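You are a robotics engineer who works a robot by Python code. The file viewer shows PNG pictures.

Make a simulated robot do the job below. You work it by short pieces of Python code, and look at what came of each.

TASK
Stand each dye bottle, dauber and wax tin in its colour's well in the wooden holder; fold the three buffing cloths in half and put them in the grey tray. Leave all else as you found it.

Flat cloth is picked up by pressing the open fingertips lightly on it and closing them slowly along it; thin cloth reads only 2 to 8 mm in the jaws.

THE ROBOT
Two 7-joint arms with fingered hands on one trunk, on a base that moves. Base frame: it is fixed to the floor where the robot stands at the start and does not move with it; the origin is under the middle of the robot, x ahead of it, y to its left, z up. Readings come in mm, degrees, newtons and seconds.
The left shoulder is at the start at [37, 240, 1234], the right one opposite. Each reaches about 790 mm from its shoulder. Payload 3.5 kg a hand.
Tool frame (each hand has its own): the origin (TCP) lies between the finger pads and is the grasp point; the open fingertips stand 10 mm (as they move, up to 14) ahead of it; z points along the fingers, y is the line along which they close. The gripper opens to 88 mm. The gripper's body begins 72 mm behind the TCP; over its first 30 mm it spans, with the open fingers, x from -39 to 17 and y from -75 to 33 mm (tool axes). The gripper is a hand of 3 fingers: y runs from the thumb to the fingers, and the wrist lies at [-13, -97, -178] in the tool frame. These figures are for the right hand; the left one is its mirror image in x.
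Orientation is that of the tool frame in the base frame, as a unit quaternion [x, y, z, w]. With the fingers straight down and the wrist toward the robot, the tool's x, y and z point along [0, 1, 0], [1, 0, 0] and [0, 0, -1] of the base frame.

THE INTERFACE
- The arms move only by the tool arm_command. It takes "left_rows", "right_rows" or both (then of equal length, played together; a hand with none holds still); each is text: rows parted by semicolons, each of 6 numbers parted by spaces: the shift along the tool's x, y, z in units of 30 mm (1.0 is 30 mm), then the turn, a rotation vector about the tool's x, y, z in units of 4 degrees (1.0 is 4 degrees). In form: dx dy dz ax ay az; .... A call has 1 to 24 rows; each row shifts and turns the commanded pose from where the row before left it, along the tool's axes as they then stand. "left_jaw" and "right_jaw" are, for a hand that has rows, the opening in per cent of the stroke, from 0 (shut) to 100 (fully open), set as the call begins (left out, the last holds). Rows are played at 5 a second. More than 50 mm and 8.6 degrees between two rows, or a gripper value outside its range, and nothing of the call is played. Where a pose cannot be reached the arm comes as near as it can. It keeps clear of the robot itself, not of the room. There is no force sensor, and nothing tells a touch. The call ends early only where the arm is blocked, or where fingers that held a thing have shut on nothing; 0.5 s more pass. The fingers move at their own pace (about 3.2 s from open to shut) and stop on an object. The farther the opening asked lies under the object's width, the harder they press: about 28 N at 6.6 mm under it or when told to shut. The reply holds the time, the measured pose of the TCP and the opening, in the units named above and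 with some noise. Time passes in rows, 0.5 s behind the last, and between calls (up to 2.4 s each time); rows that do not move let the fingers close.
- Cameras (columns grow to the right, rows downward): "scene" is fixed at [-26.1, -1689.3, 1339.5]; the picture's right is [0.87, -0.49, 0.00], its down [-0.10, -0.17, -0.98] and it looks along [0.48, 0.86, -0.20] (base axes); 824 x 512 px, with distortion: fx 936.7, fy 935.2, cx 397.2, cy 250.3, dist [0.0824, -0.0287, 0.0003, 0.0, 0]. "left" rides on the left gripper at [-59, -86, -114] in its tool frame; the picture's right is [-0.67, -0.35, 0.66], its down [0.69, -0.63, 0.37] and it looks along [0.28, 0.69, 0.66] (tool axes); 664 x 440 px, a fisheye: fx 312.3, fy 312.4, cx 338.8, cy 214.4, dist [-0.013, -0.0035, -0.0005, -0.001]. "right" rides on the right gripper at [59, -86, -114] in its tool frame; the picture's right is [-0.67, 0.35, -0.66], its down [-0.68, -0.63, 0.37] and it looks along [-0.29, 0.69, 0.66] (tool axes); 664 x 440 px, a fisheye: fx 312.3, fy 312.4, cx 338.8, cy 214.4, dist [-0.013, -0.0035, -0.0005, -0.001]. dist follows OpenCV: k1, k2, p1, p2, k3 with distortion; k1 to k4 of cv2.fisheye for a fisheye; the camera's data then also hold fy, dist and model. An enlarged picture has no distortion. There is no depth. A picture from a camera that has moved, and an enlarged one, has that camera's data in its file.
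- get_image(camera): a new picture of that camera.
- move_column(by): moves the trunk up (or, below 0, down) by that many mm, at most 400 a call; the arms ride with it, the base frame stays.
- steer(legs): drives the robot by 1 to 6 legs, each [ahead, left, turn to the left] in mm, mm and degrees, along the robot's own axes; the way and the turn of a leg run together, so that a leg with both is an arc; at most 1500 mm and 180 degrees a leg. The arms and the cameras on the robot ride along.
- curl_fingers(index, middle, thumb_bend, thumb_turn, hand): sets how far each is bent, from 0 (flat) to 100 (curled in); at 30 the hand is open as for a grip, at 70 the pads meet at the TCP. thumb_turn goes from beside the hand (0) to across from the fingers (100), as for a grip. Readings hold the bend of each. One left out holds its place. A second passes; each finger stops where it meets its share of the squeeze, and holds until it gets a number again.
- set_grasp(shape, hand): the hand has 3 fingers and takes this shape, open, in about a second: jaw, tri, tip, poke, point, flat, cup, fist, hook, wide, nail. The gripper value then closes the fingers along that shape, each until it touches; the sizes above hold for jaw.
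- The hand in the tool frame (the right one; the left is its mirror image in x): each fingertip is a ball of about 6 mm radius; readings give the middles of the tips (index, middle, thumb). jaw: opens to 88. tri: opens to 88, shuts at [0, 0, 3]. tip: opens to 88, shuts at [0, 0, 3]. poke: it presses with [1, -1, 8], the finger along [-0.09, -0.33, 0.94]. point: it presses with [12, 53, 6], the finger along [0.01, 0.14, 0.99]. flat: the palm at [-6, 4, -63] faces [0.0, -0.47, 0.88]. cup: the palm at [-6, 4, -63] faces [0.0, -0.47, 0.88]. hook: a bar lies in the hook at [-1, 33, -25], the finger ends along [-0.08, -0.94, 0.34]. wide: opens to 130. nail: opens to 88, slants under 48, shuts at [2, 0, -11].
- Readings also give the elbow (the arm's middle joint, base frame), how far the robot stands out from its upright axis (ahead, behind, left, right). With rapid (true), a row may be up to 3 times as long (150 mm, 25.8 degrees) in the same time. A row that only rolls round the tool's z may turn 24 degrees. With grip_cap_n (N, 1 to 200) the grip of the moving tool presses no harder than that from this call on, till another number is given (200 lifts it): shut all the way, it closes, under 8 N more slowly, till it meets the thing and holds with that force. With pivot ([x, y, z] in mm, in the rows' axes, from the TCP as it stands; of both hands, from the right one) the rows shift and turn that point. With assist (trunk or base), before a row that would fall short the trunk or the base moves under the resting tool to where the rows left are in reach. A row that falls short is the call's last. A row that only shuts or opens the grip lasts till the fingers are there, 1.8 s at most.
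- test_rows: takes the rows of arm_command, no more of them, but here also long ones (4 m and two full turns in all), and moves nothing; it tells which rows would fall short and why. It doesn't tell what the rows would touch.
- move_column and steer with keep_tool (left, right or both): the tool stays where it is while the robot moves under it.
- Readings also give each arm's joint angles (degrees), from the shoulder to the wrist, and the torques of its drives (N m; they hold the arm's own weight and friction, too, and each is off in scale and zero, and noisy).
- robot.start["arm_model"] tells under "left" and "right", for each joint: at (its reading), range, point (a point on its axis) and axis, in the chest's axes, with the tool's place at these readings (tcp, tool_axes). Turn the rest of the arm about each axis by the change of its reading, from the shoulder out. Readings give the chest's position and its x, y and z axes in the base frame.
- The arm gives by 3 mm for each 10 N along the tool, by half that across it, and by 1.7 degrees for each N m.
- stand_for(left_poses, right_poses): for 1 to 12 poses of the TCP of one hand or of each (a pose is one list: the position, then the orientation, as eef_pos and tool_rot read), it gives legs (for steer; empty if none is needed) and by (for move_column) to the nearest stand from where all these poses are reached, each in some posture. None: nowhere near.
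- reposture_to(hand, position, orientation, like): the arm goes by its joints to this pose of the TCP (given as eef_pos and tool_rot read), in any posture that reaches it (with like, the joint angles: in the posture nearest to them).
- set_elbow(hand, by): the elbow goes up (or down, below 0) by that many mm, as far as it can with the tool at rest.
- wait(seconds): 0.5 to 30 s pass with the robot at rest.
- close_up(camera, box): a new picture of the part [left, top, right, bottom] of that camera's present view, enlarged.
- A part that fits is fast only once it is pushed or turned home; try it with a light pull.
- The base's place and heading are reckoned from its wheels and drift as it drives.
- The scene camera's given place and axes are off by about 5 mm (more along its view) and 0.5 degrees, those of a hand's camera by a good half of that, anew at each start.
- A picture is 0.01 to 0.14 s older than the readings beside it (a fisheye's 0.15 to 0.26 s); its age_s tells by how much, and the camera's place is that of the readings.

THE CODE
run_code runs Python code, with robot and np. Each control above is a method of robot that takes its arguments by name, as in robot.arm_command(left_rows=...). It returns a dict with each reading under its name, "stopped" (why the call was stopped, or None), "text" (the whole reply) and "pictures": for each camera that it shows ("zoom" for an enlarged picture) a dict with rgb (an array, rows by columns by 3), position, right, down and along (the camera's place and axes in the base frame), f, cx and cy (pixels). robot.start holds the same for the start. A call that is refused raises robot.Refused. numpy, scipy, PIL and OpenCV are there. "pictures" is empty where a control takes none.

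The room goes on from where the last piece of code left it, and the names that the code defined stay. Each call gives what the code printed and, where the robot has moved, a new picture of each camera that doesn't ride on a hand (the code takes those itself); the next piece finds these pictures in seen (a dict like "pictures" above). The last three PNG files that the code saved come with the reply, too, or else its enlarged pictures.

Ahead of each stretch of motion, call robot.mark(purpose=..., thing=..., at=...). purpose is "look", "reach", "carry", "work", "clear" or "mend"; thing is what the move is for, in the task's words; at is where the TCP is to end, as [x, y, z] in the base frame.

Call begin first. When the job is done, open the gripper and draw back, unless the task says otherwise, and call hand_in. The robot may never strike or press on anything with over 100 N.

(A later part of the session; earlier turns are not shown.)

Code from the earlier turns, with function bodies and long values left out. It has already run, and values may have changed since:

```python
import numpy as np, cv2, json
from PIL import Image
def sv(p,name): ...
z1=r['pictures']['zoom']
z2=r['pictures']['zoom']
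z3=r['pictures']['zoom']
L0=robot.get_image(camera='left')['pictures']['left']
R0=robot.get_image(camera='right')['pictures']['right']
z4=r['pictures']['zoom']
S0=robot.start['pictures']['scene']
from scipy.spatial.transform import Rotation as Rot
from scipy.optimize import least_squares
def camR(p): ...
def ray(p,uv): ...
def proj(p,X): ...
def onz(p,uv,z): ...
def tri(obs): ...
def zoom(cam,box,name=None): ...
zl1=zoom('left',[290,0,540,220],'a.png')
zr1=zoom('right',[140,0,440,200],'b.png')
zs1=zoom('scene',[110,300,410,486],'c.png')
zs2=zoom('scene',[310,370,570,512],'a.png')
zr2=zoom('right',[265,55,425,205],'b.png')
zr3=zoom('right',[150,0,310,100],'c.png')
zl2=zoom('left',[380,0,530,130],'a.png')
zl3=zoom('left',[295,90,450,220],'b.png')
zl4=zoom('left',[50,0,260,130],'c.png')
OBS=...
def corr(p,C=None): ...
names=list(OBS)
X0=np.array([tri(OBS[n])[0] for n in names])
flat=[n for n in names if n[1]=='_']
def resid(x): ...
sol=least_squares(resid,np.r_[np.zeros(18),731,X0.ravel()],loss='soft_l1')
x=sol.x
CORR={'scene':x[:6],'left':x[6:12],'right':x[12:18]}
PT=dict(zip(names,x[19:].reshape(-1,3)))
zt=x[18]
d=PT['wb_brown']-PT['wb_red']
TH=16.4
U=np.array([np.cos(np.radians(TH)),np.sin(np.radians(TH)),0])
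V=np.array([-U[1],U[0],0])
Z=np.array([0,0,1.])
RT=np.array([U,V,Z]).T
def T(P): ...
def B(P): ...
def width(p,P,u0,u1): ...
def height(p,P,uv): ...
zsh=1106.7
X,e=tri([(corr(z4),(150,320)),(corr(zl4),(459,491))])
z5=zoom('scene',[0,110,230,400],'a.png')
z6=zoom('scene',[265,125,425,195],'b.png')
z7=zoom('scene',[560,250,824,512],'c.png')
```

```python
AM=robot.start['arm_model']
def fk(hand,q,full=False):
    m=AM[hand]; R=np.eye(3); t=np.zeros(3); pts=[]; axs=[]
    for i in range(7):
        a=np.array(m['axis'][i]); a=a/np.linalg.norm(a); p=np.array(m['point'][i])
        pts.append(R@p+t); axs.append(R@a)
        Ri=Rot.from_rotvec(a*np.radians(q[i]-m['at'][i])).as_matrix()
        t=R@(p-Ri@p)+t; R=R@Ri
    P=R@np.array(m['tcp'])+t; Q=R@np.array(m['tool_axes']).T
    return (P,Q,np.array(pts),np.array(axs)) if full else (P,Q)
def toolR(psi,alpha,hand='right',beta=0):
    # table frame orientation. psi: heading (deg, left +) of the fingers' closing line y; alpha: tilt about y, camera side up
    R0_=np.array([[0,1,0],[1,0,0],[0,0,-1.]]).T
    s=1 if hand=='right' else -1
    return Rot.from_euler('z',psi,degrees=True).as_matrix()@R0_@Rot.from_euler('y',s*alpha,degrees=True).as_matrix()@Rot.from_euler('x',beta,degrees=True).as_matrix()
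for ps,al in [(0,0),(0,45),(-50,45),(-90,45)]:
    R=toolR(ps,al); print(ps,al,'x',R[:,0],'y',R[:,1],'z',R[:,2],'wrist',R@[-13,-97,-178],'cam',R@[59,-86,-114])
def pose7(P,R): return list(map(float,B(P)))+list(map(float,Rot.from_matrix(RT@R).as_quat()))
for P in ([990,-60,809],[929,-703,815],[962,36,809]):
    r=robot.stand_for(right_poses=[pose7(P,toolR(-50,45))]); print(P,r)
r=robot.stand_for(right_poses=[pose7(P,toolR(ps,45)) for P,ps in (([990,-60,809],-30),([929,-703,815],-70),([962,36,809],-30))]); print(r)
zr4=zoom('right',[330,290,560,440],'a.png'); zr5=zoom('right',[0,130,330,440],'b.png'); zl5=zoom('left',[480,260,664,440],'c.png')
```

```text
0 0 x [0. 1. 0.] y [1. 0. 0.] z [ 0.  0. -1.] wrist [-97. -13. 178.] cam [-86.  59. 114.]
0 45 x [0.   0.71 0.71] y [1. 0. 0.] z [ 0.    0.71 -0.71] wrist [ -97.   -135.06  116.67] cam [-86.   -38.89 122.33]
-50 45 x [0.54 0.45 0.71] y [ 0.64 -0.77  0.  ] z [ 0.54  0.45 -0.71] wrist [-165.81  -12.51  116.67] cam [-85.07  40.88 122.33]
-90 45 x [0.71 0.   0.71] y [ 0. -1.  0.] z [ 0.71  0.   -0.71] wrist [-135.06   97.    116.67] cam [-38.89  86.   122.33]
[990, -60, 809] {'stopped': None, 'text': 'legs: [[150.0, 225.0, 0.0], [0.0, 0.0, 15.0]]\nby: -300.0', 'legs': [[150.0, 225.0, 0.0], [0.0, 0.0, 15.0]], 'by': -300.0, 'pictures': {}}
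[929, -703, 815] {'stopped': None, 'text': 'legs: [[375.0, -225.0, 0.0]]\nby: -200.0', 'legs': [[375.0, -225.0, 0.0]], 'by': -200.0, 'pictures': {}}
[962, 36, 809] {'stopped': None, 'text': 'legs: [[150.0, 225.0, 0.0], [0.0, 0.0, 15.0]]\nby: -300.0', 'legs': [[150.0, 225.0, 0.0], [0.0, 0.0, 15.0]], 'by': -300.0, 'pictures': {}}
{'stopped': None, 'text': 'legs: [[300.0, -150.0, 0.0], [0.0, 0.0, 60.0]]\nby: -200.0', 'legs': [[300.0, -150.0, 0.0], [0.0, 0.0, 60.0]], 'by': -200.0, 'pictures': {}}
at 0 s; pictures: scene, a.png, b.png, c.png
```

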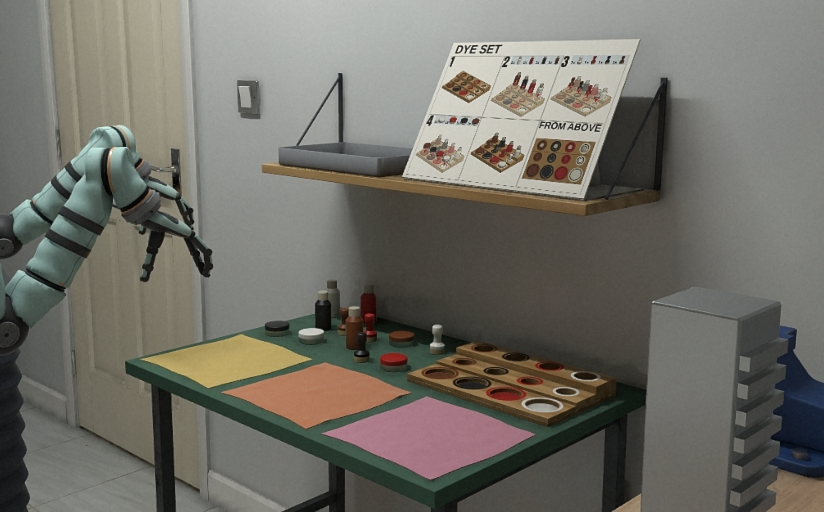

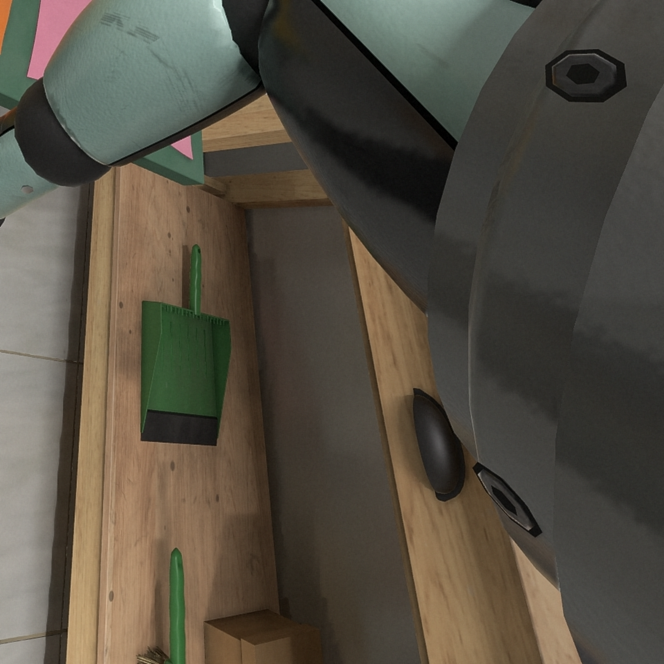

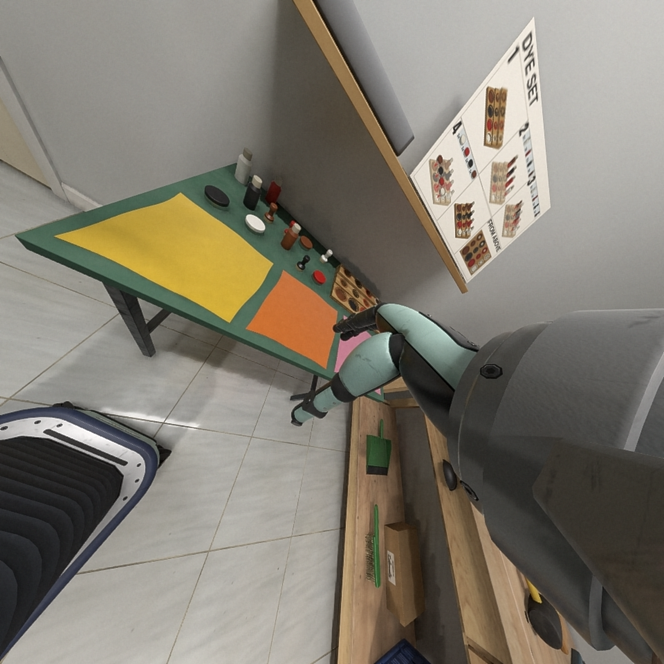

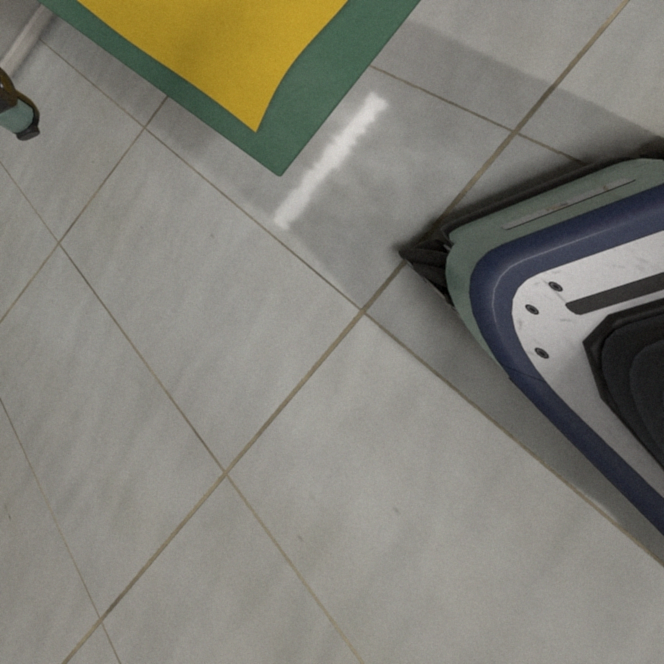

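```python
for p in (zr4,zr5): p['cam']='right'
zl5['cam']='left'
for p in (z5,z6,z7): p['cam']='scene'
print('base corner',onz(zl5,(402,252),30), onz(zr5,(170,452),30))
print('bench lower front edge', [T(onz(zr5,uv,z)) for uv in ((352,400),(336,660)) for z in (0,150)])
print('table legs',T(onz(zr5,(149,356),0)),T(onz(R0,(70,249),0)),T(onz(R0,(262,340),0)))
def yplane(p,uv,y):
    o,d=ray(corr(p),uv); return o+d*(y-o[1])/d[1]
for uv in ((19,362),(22,400),(26,450),(28,500)): print('bellows',yplane(S0,uv,-120),yplane(S0,uv,0))
for uv in ((215,67),(250,67),(198,80),(285,100),(325,165),(5,400),(60,430),(100,380)): print('arm',uv,yplane(z5,uv,-182))
ST=robot.start
def cur(hand,r=None):
    r=r or ST
    return T(r[hand+'_eef_pos']), RT.T@Rot.from_quat(r[hand+'_tool_rot']).as_matrix()
def rows_from(P,R,poses):
    out=[]
    for P2,R2 in poses:
        d=R.T@(np.array(P2,float)-P)/30; w=np.degrees(Rot.from_matrix(R.T@R2).as_rotvec())/4
        out.append(' '.join('%.4f'%v for v in np.r_[d,w])); P,R=np.array(P2,float),R2
    return '; '.join(out)
P,R=cur('right')
for x in (700,800,850,900,950,1000,1050):
    r=robot.test_rows(right_rows=rows_from(P,R,[(T([x,-240,809]),toolR(-50-TH,45))])); print(x,r['text'])
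print(r.keys())
```

```text
base corner [215.13 183.32  30.  ] [ 209.24 -190.81   30.  ]
bench lower front edge [array([  646.02, -1364.72,     0.  ]), array([  595.2 , -1205.77,   150.  ]), array([ -593.51, -1372.87,     0.  ]), array([ -475.75, -1212.81,   150.  ])]
table legs [483.23  45.68   0.  ] [481.41  53.8    0.  ] [ 488.29 -731.83    0.  ]
bellows [ 159.16 -120.    856.96] [173.11   0.   820.21]
bellows [ 159.43 -120.    792.66] [173.41   0.   750.99]
bellows [ 160.08 -120.    706.56] [174.1   0.  658.3]
bellows [ 157.95 -120.    619.56] [171.8    0.   564.65]
arm (215, 67) [ 284.07 -182.   1201.62]
arm (250, 67) [ 314.44 -182.   1200.32]
arm (198, 80) [ 268.84 -182.   1190.84]
arm (285, 100) [ 343.87 -182.   1169.26]
arm (325, 165) [ 377.3  -182.   1107.47]
arm (5, 400) [  91.26 -182.    923.61]
arm (60, 430) [ 133.   -182.    890.22]
arm (100, 380) [ 169.   -182.    930.73]
700 every row is in reach
right fingertips at the last pose, as now bent (base frame): [[735.0, -275.0, 813.0], [728.0, -282.0, 802.0], [668.0, -202.0, 810.0]]
800 right hand would fall short: row 1 (row 1: the arm is stretched; short by 81.0 mm and 12.0 degrees; the last pose is in reach with the trunk moved by -200.0 mm; with assist the robot looks for a place from which the rows are in reach)
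right fingertips at the last pose, as now bent (base frame): [[835.0, -275.0, 813.0], [828.0, -282.0, 803.0], [768.0, -202.0, 810.0]]
850 right hand would fall short: row 1 (row 1: the arm is stretched; short by 129.0 mm and 17.0 degrees; the last pose is in reach with the trunk moved by -250.0 mm; with assist the robot looks for a place from which the rows are in reach)
right fingertips at the last pose, as now bent (base frame): [[885.0, -275.0, 813.0], [878.0, -282.0, 803.0], [818.0, -202.0, 811.0]]
900 right hand would fall short: row 1 (row 1: the arm is stretched; short by 178.0 mm and 22.0 degrees; the last pose is in reach with the trunk moved by -250.0 mm; with assist the robot looks for a place from which the rows are in reach)
right fingertips at the last pose, as now bent (base frame): [[935.0, -275.0, 813.0], [928.0, -282.0, 803.0], [868.0, -202.0, 811.0]]
950 right hand would fall short: row 1 (row 1: the arm is stretched; short by 226.0 mm and 26.0 degrees; no clear posture reaches the last pose from here; it does with the base 100.0 mm ahead and 0.0 to the left and the trunk moved by -300.0; with assist the robot looks for a place from which the rows are in reach)
right fingertips at the last pose, as now bent (base frame): [[985.0, -275.0, 814.0], [978.0, -282.0, 803.0], [918.0, -202.0, 811.0]]
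1000 right hand would fall short: row 1 (row 1: the arm is stretched; short by 275.0 mm and 30.0 degrees; no clear posture reaches the last pose from here; it does with the base 200.0 mm ahead and 0.0 to the left and the trunk moved by -300.0; with assist the robot looks for a place from which the rows are in reach)
right fingertips at the last pose, as now bent (base frame): [[1035.0, -275.0, 814.0], [1028.0, -282.0, 803.0], [968.0, -202.0, 811.0]]
1050 right hand would fall short: row 1 (row 1: the arm is stretched; short by 325.0 mm and 31.0 degrees; no clear posture reaches the last pose from here; it does with the base 200.0 mm ahead and 0.0 to the left and the trunk moved by -300.0; with assist the robot looks for a place from which the rows are in reach)
right fingertips at the last pose, as now bent (base frame): [[1085.0, -275.0, 814.0], [1078.0, -282.0, 803.0], [1018.0, -202.0, 811.0]]
dict_keys(['stopped', 'text', 'right hand would fall short', 'right fingertips at the last pose, as now bent (base frame)', 'pictures'])
at 0 s; pictures: scene
```

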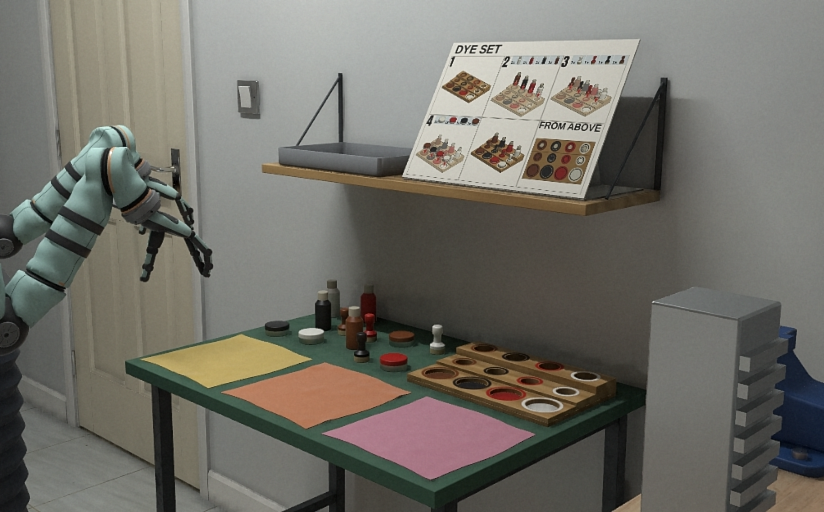

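```python
import re
def probe(x,z,y=-240):
    Rw=toolR(-50-TH,45); W=RT@Rw@np.array([-13,-97,-178.])
    r=robot.test_rows(right_rows=rows_from(P,R,[(T(np.array([x,y,z])-W),Rw)]))
    t=r['text']
    if 'every row' in t: return 0
    m=re.search(r'in reach with the trunk moved by (-?[\d.]+)',t)
    if m: return float(m.group(1))
    return None if 'no clear' in t else t[:200]
for z in (860,930,1000):
    print(z,[(x,probe(x,z)) for x in range(560,800,15)])
Pf,Qf,pts,axs=fk('right',[16.05,-6.82,-4.87,2,42.81,-140.49,56.17],True); print(pts, np.linalg.norm(pts[5]-pts[1]))
```

```text
860 [(560, -150.0), (575, -150.0), (590, -150.0), (605, -200.0), (620, -200.0), (635, -200.0), (650, -200.0), (665, -250.0), (680, -250.0), (695, -300.0), (710, -300.0), (725, -300.0), (740, -300.0), (755, -300.0), (770, -300.0), (785, None)]
930 [(560, -100.0), (575, -100.0), (590, -150.0), (605, -150.0), (620, -150.0), (635, -200.0), (650, -200.0), (665, -200.0), (680, -250.0), (695, -250.0), (710, -300.0), (725, -300.0), (740, -250.0), (755, -300.0), (770, -300.0), (785, None)]
1000 [(560, 0), (575, 0), (590, -100.0), (605, -100.0), (620, -150.0), (635, -150.0), (650, -200.0), (665, -200.0), (680, -250.0), (695, -250.0), (710, -300.0), (725, -250.0), (740, -250.0), (755, -300.0), (770, None), (785, None)]
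[[  37.5  -173.6     1.  ]
 [  43.   -240.8     1.7 ]
 [  66.   -229.1   -84.9 ]
 [ 147.   -197.   -279.  ]
 [ 146.23 -189.2  -374.63]
 [ 202.08 -162.85 -558.96]
 [ 151.12 -183.64 -558.38]] 587.9854098259777
at 0 s; pictures: scene
```

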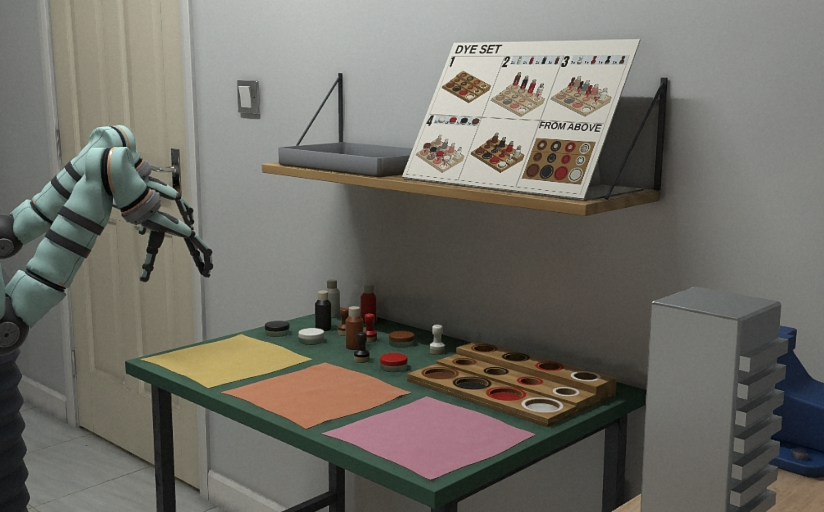

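```python
from PIL import ImageDraw
zh=zoom('scene',[80,135,240,295]); zh['cam']='scene'
P,R=cur('right'); Pb,Rb=B(P),RT@R
im=Image.fromarray(zh['rgb']); dr=ImageDraw.Draw(im); c=corr(zh)
for y in range(-140,81,20):
    a=proj(c,[Pb+Rb@[0,y,z] for z in (-220,20)]); dr.line([tuple(a[0]),tuple(a[1])],fill=(255,0,0) if y==0 else (255,255,0)); dr.text(tuple(a[1]),str(y),fill=(0,0,255))
for z in range(-220,21,20):
    a=proj(c,[Pb+Rb@[0,y,z] for y in (-140,80)]); dr.line([tuple(a[0]),tuple(a[1])],fill=(255,0,0) if z==0 else (255,255,0)); dr.text(tuple(a[1]),str(z),fill=(0,0,255))
for t in ST['right_fingertips']+[[59,-86,-114],[-13,-97,-178]]:
    u,v=proj(c,Pb+Rb@np.array(t)); dr.ellipse([u-3,v-3,u+3,v+3],fill=(0,255,255))
im.resize((im.width*3//2,im.height*3//2)).save('a.png')
print(im.size)
```

```text
(824, 511)
at 0 s; pictures: a.png
```

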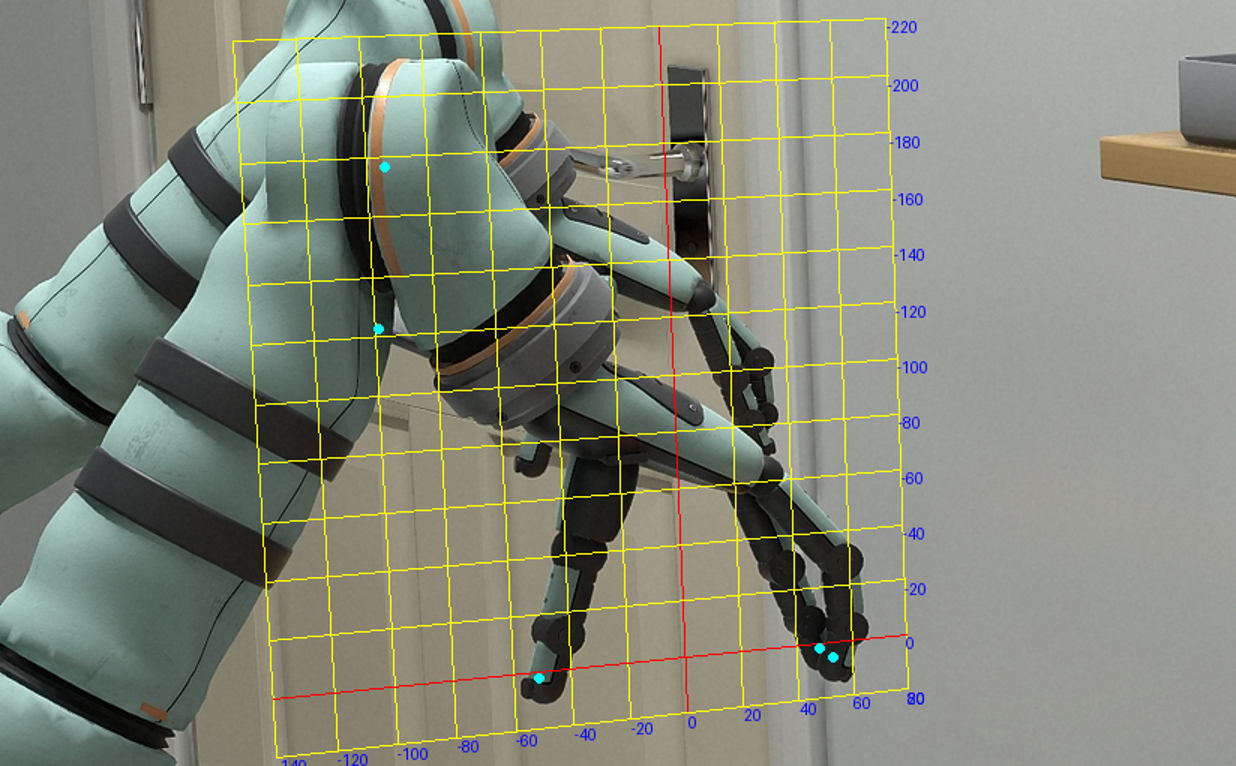

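```python
def show(r,hands=('right',)):
    global ST
    ST=r
    print('t',r['t'],'stopped',r['stopped'],'base',r.get('robot x, y, heading'),'chest',r.get('chest position'),'bow %.1f'%np.degrees(np.arcsin(-r['chest axes'][0][2])),'trunk',r.get('trunk travel left (down, up)'))
    for h in hands:
        P,R=cur(h,r); print(' ',h,'P',P,'open',r[h+'_opening'],'elbow',T(r[h+'_elbow']),'q',r[h+'_joint angles'])
robot.mark(purpose='reach',thing='brown dye bottle',at=[float(v) for v in B([827,-188,779])])
r=robot.move_column(by=-150); show(r,('left','right')); print(r['text'])
zz=zoom('scene',[0,150,260,512],'a.png')
```

```text
t 2.4 stopped None base [1.4, 1.2, 0.1] chest [41.5, 0.4, 1077.0] bow 13.3 trunk [-159.0, 296.0]
  left P [551.51  93.39 842.6 ] open 87.8 elbow [314.33 281.71 825.  ] q [32.8, 27.4, -0.5, 125.8, 70.1, -132.8, 71.9]
  right P [ 337.56 -275.83  829.4 ] open 87.8 elbow [  80.48 -296.8   777.  ] q [22.7, 7.3, -11.3, 144.3, 67.9, -160.8, 88.5]
t: 2.4
left_eef_pos: [502.7, 245.3, 842.6]
left_tool_rot: [0.707, 0.707, -0.002, -0.001]
left_opening: 87.8
left_shape: jaw
left_bend: [30.0, 30.0, 30.0, 97.0]
left_fingertips: [[-5.1, 48.2, 2.5], [8.3, 50.0, 3.2], [0.0, -49.5, 0.6]]
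left_joint angles: [32.8, 27.4, -0.5, 125.8, 70.1, -132.8, 71.9]
left_joint torques: [8.69, 5.02, 3.22, 1.07, -0.15, 0.27, -0.07]
left_elbow: [222.0, 359.0, 825.0]
right_eef_pos: [401.7, -169.3, 829.4]
right_tool_rot: [0.708, 0.706, -0.009, -0.007]
right_opening: 87.8
right_shape: jaw
right_bend: [30.0, 30.0, 30.0, 97.0]
right_fingertips: [[4.6, 49.6, 2.7], [-9.0, 50.0, 3.4], [-0.5, -51.1, 1.9]]
right_joint angles: [22.7, 7.3, -11.3, 144.3, 67.9, -160.8, 88.5]
right_joint torques: [5.46, 1.32, -0.05, 3.08, -0.31, 0.07, -0.05]
right_elbow: [161.0, -262.0, 777.0]
trunk travel left (down, up): [-159.0, 296.0]
robot x, y, heading: [1.4, 1.2, 0.1]
stands out: [570.0, 230.0, 430.0, 320.0]
chest position: [41.5, 0.4, 1077.0]
chest axes: [[0.973, -0.0001, -0.2307], [0.0, 1.0, -0.0003], [0.2307, 0.0003, 0.973]]
at 2 s; pictures: scene, a.png
```

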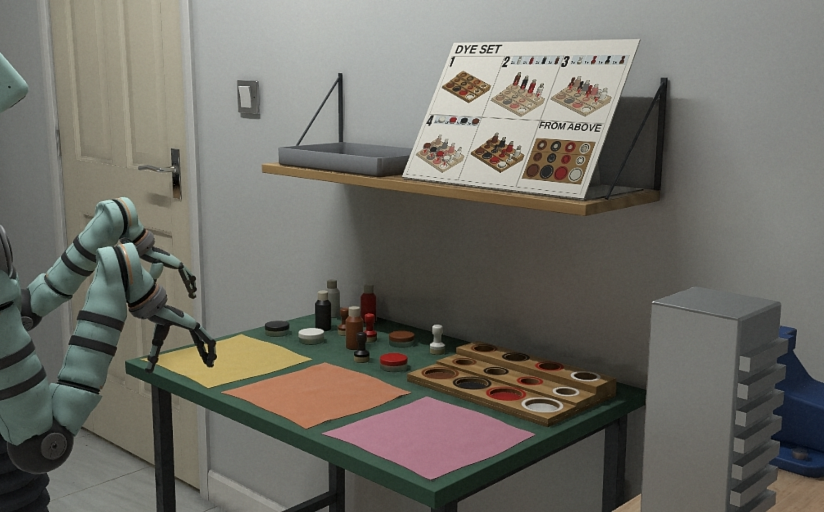

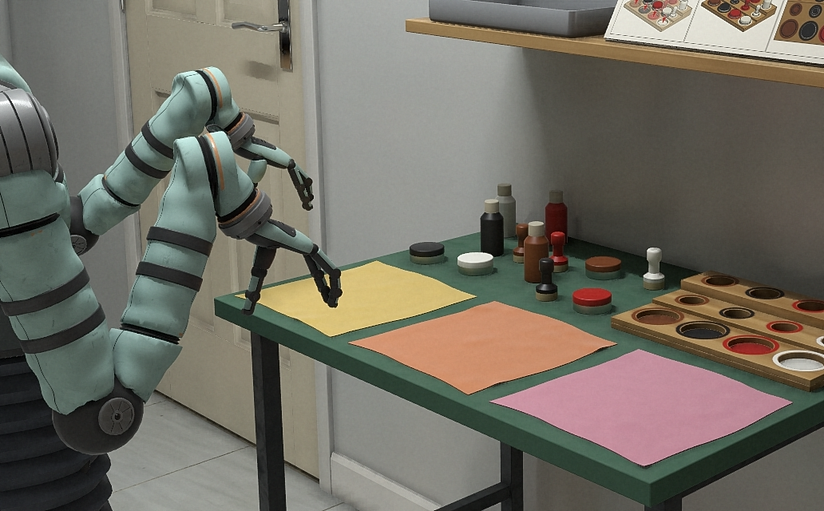

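```python
zb=zoom('scene',[0,400,180,512],'a.png'); zb['cam']='scene'
R1=robot.get_image(camera='right')['pictures']['right']; sv(R1,'b.png'); R1['cam']='right'
L1=robot.get_image(camera='left')['pictures']['left']; sv(L1,'c.png'); L1['cam']='left'
S1=seen['scene']; S1['cam']='scene'
for uv in ((45,474),(49,482),(50,497),(48,508),(28,88),(0,55)): print(uv,yplane(S1,uv,-130),yplane(S1,uv,0))
```

```text
(45, 474) [ 184.92 -130.    662.86] [202.28   0.   606.6 ]
(49, 482) [ 190.22 -130.    647.51] [208.02   0.   589.97]
(50, 497) [ 190.29 -130.    620.96] [208.1    0.   561.21]
(48, 508) [ 186.18 -130.    602.48] [203.64   0.   541.19]
(28, 88) [ 202.23 -130.   1291.06] [ 221.03    0.   1287.2 ]
(0, 55) [ 167.43 -130.   1339.65] [ 183.33    0.   1339.85]
at 2 s; pictures: a.png, b.png, c.png
```

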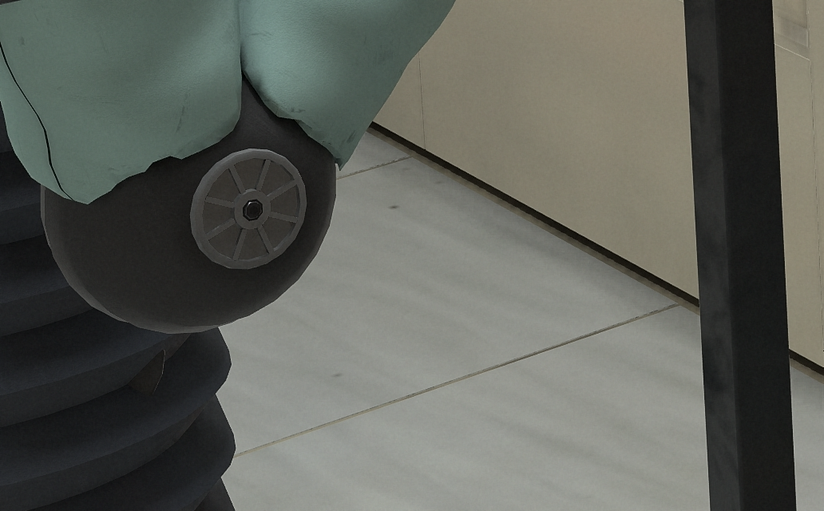

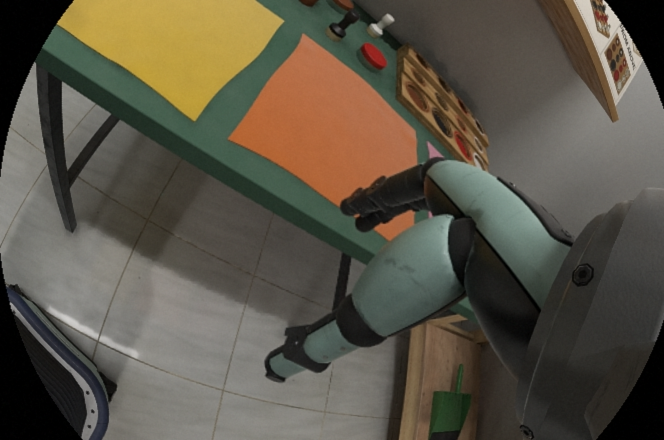

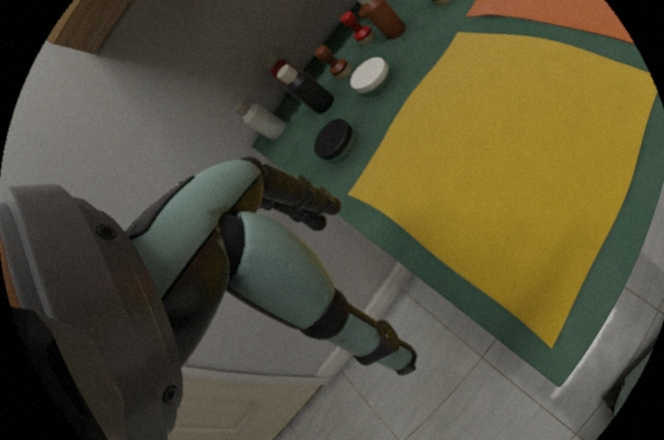

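```python
def leg_to(xy,hd,r=None):
    r=r or ST; x0,y0,h0=r['robot x, y, heading']; th=np.radians(hd-h0)
    d=Rot.from_euler('z',-h0,degrees=True).as_matrix()[:2,:2]@(np.array(xy[:2])-[x0,y0])
    k=(th/2)/np.sin(th/2) if abs(th)>1e-6 else 1
    d=k*Rot.from_euler('z',-th/2).as_matrix()[:2,:2]@d
    return [float(d[0]),float(d[1]),float(hd-h0)]
lg=leg_to(B([200,-65,0]),TH); print(lg)
r=robot.steer(legs=[lg]); show(r,('left','right')); print(T(list(r['robot x, y, heading'][:2])+[0]))
R2=robot.get_image(camera='right')['pictures']['right']; sv(R2,'b.png'); R2['cam']='right'
L2=robot.get_image(camera='left')['pictures']['left']; sv(L2,'c.png'); L2['cam']='left'
```

```text
[206.33219350660912, -37.10217650559075, 16.299999999999997]
t 4.6 stopped None base [212.5, -7.6, 16.2] chest [250.1, 5.8, 1076.9] bow 13.4 trunk [-159.0, 296.0]
  left P [703.59 178.72 841.4 ] open 87.8 elbow [421.84 292.81 825.  ] q [32.6, 27.4, -0.4, 125.8, 69.8, -132.4, 71.6]
  right P [ 601.34 -235.98  828.3 ] open 87.8 elbow [ 359.76 -328.96  777.  ] q [22.7, 7.5, -11.4, 144.2, 67.7, -160.4, 88.4]
[201.71 -67.29   0.  ]
at 5 s; pictures: scene, b.png, c.png
```

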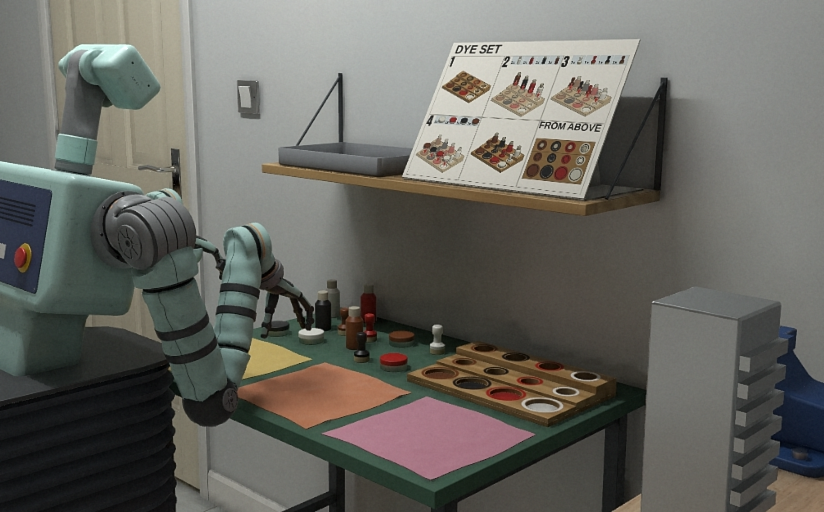

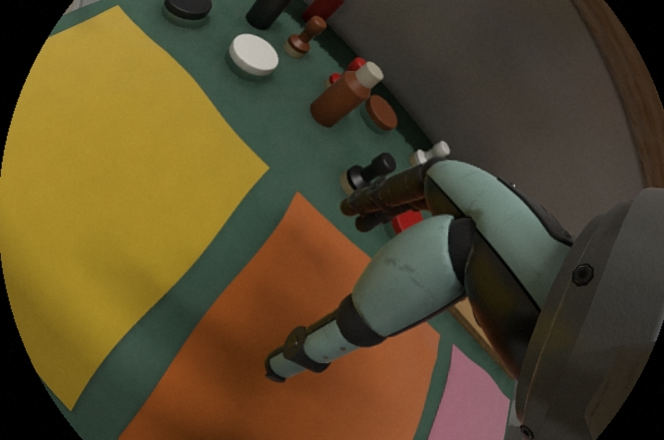

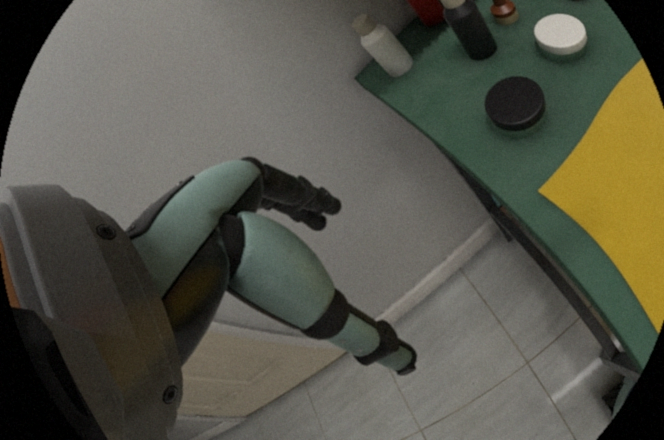

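```python
def zoomc(cam,box,name=None):
    p=zoom(cam,box,name); p['cam']=cam; return p
za=zoomc('scene',[325,290,462,375]); Image.fromarray(za['rgb']).resize((1648,1022),Image.BICUBIC).save('a.png')
zb_=zoomc('scene',[485,355,622,440]); Image.fromarray(zb_['rgb']).resize((1648,1022),Image.BICUBIC).save('b.png')
print(za['f'],zb_['f'])
```

```text
5631.5 5631.5
at 5 s; pictures: a.png, b.png
```

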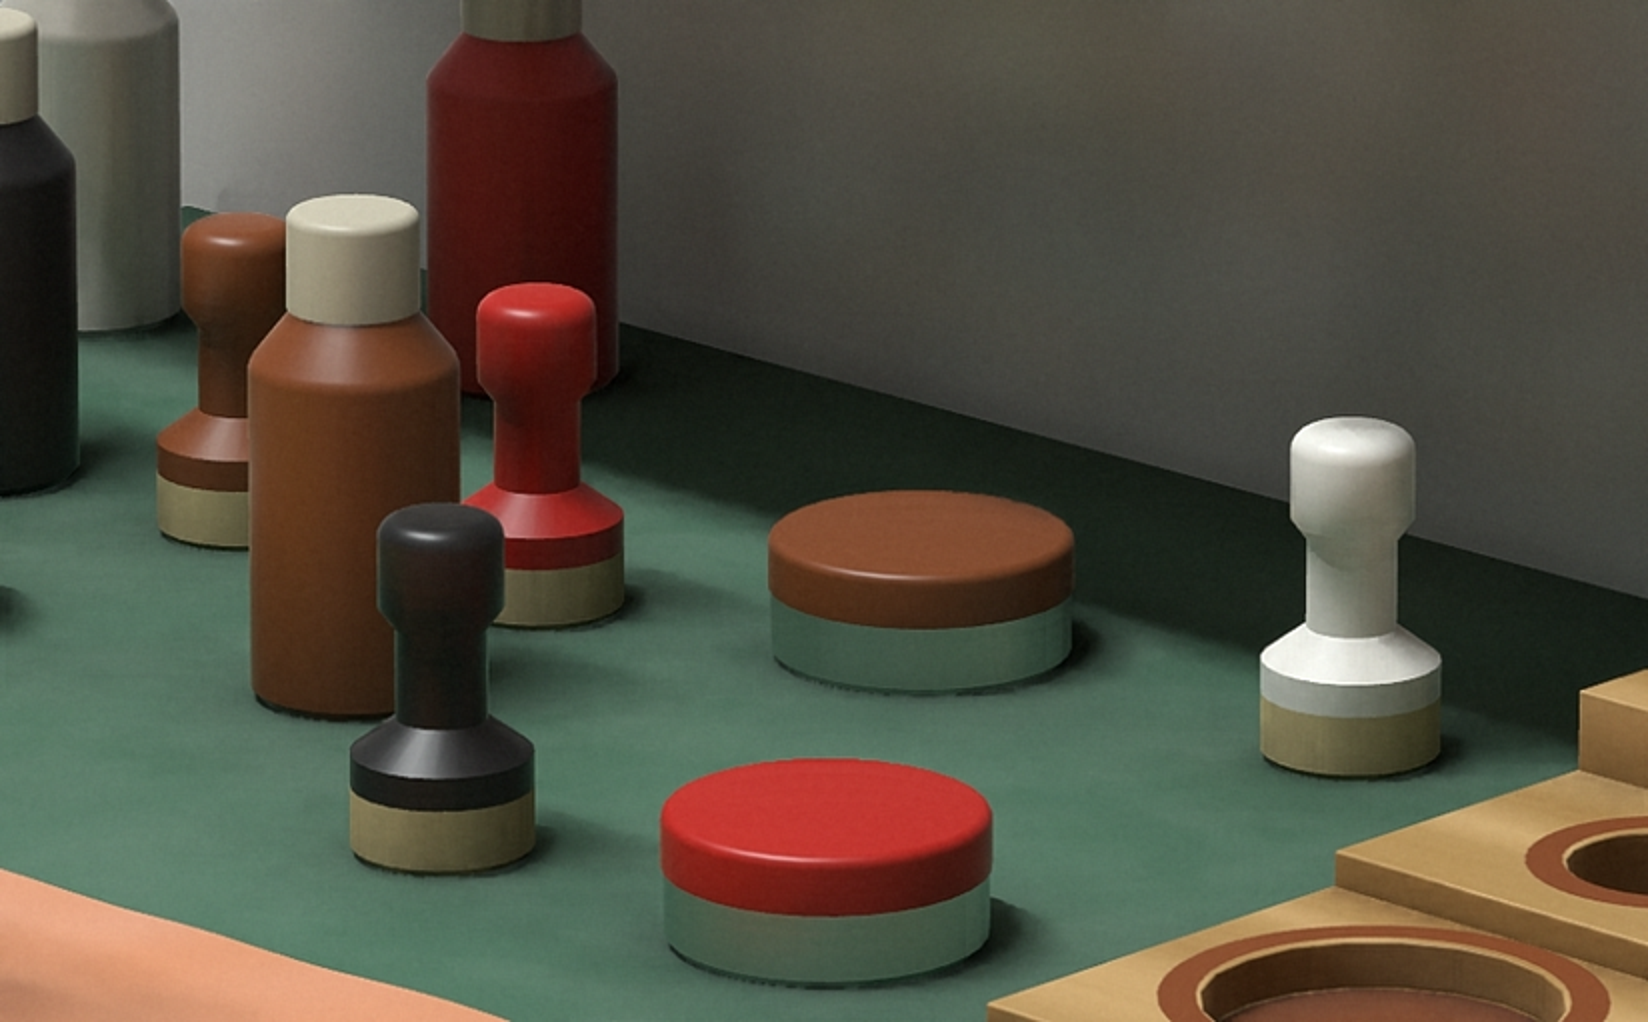

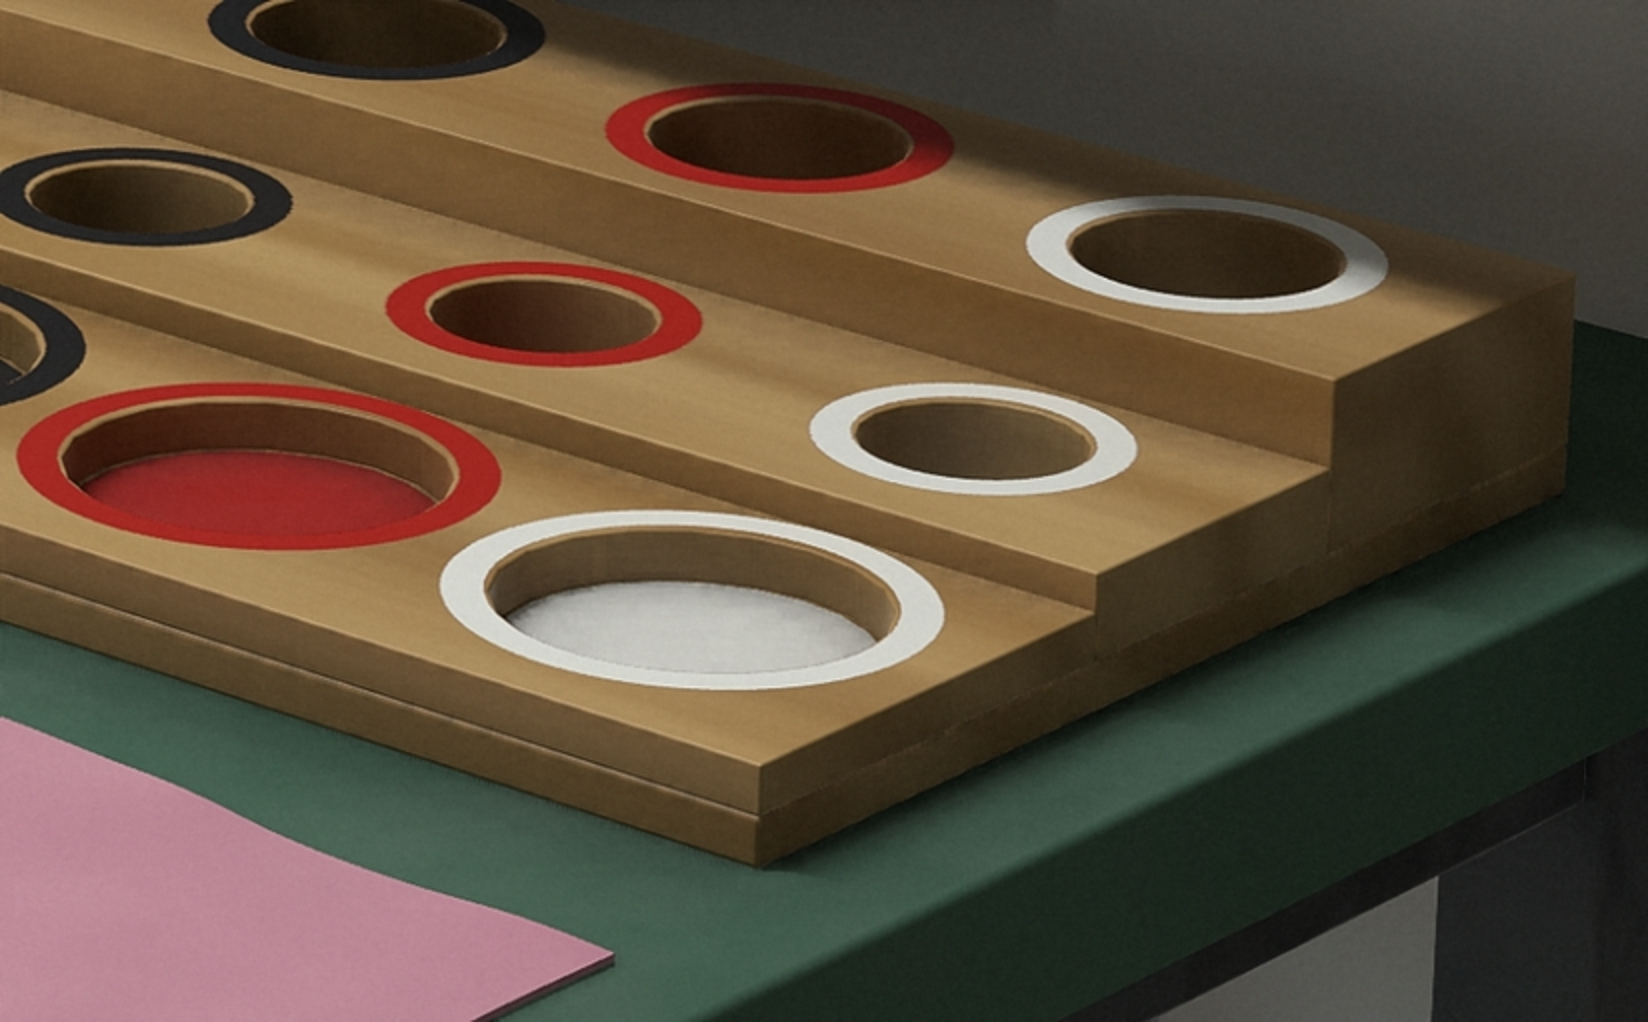

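```python
def rz(p,C,uv):
    # radius and height of a silhouette point on a vertical axis through C (base frame)
    o,d=ray(corr(p),uv); t=np.dot(C[:2]-o[:2],d[:2])/np.dot(d[:2],d[:2]); X=o+t*d
    s=np.array([d[1],-d[0]])/np.hypot(*d[:2]); return np.dot(X[:2]-C[:2],s),X[2]-zt
def front(p,C,uv,r):
    o,d=ray(corr(p),uv); t=(np.dot(C[:2]-o[:2],d[:2])/np.hypot(*d[:2])-r)/np.hypot(*d[:2]); return (o+t*d)[2]-zt
h=lambda uv:((uv[0]+.5)/2-.5,(uv[1]+.5)/2-.5)
C=PT['dau_white']
print('dauber',[np.round(rz(za,C,h(uv)),1).tolist() for uv in [(1260,745),(1441,745),(1260,660),(1442,660),(1306,620),(1397,620),(1307,540),(1398,540),(1290,515),(1416,515),(1290,450),(1416,450)]])
print([round(front(za,C,h(uv),r),1) for uv,r in [((1350,776),16),((1350,717),16),((1350,686),16),((1350,637),8),((1350,417),-9)]])
C=PT['bot_brown']
print('bottle',[np.round(rz(za,C,h(uv)),1).tolist() for uv in [(251,690),(248,372),(460,372),(286,312),(421,312),(286,215),(420,215)]])
print([round(front(za,C,h(uv),r),1) for uv,r in [((355,717),18),((355,324),12),((355,194),-11)]])
C=PT['tin_red']
print('tin',[np.round(rz(za,C,h(uv)),1).tolist() for uv in [(664,930),(990,930),(661,840),(994,840)]])
print([round(front(za,C,h(uv),r),1) for uv,r in [((828,983),27),((828,916),27.7),((828,758),-26.5)]])
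for n,uvs in [('wt_white',[(440,600),(945,600),(484,600),(903,600),(490,600),(898,600)]),('wd_white',[(810,438),(1138,438),(851,438),(1098,438),(858,438),(1092,438)]),('wb_white',[(1027,254),(1389,254),(1066,254),(1349,254),(1074,254),(1344,254)])]:
    a=[rz(zb_,PT[n],h(uv))[0] for uv in uvs]; print(n,[(a[i+1]-a[i])/2 for i in (0,2,4)])
C=B([746.8,-750.3,0]); print([rz(zb_,C,h(uv))[1] for uv in [(760,866),(760,815),(760,766)]])
```

```text
dauber [[-15.6, 0.6], [16.4, 1.1], [-15.7, 16.2], [16.4, 16.8], [-7.7, 23.7], [8.3, 24.0], [-7.7, 38.4], [8.3, 38.6], [-10.7, 42.9], [11.5, 43.2], [-10.8, 54.8], [11.3, 55.1]]
[np.float64(0.2), np.float64(11.0), np.float64(16.7), np.float64(23.1), np.float64(58.3)]
bottle [[-18.9, -0.5], [-18.9, 58.7], [19.0, 58.3], [-12.0, 69.7], [12.1, 69.5], [-11.9, 87.6], [12.0, 87.4]]
[np.float64(-0.2), np.float64(70.7), np.float64(88.4)]
tin [[-27.0, 0.1], [27.8, 0.2], [-27.4, 15.9], [28.4, 16.0]]
[np.float64(-0.1), np.float64(11.7), np.float64(21.7)]
wt_white [np.float64(36.459525136092594), np.float64(30.25204075231656), np.float64(29.457658162603348)]
wd_white [np.float64(24.274048248986375), np.float64(18.28003336556045), np.float64(17.317732367744235)]
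wb_white [np.float64(27.3193647126559), np.float64(21.358790263064332), np.float64(20.376628578616064)]
[np.float64(1.4828341493341668), np.float64(9.068799430235003), np.float64(16.344100483899183)]
at 5 s; pictures: none, as the robot has not moved
```

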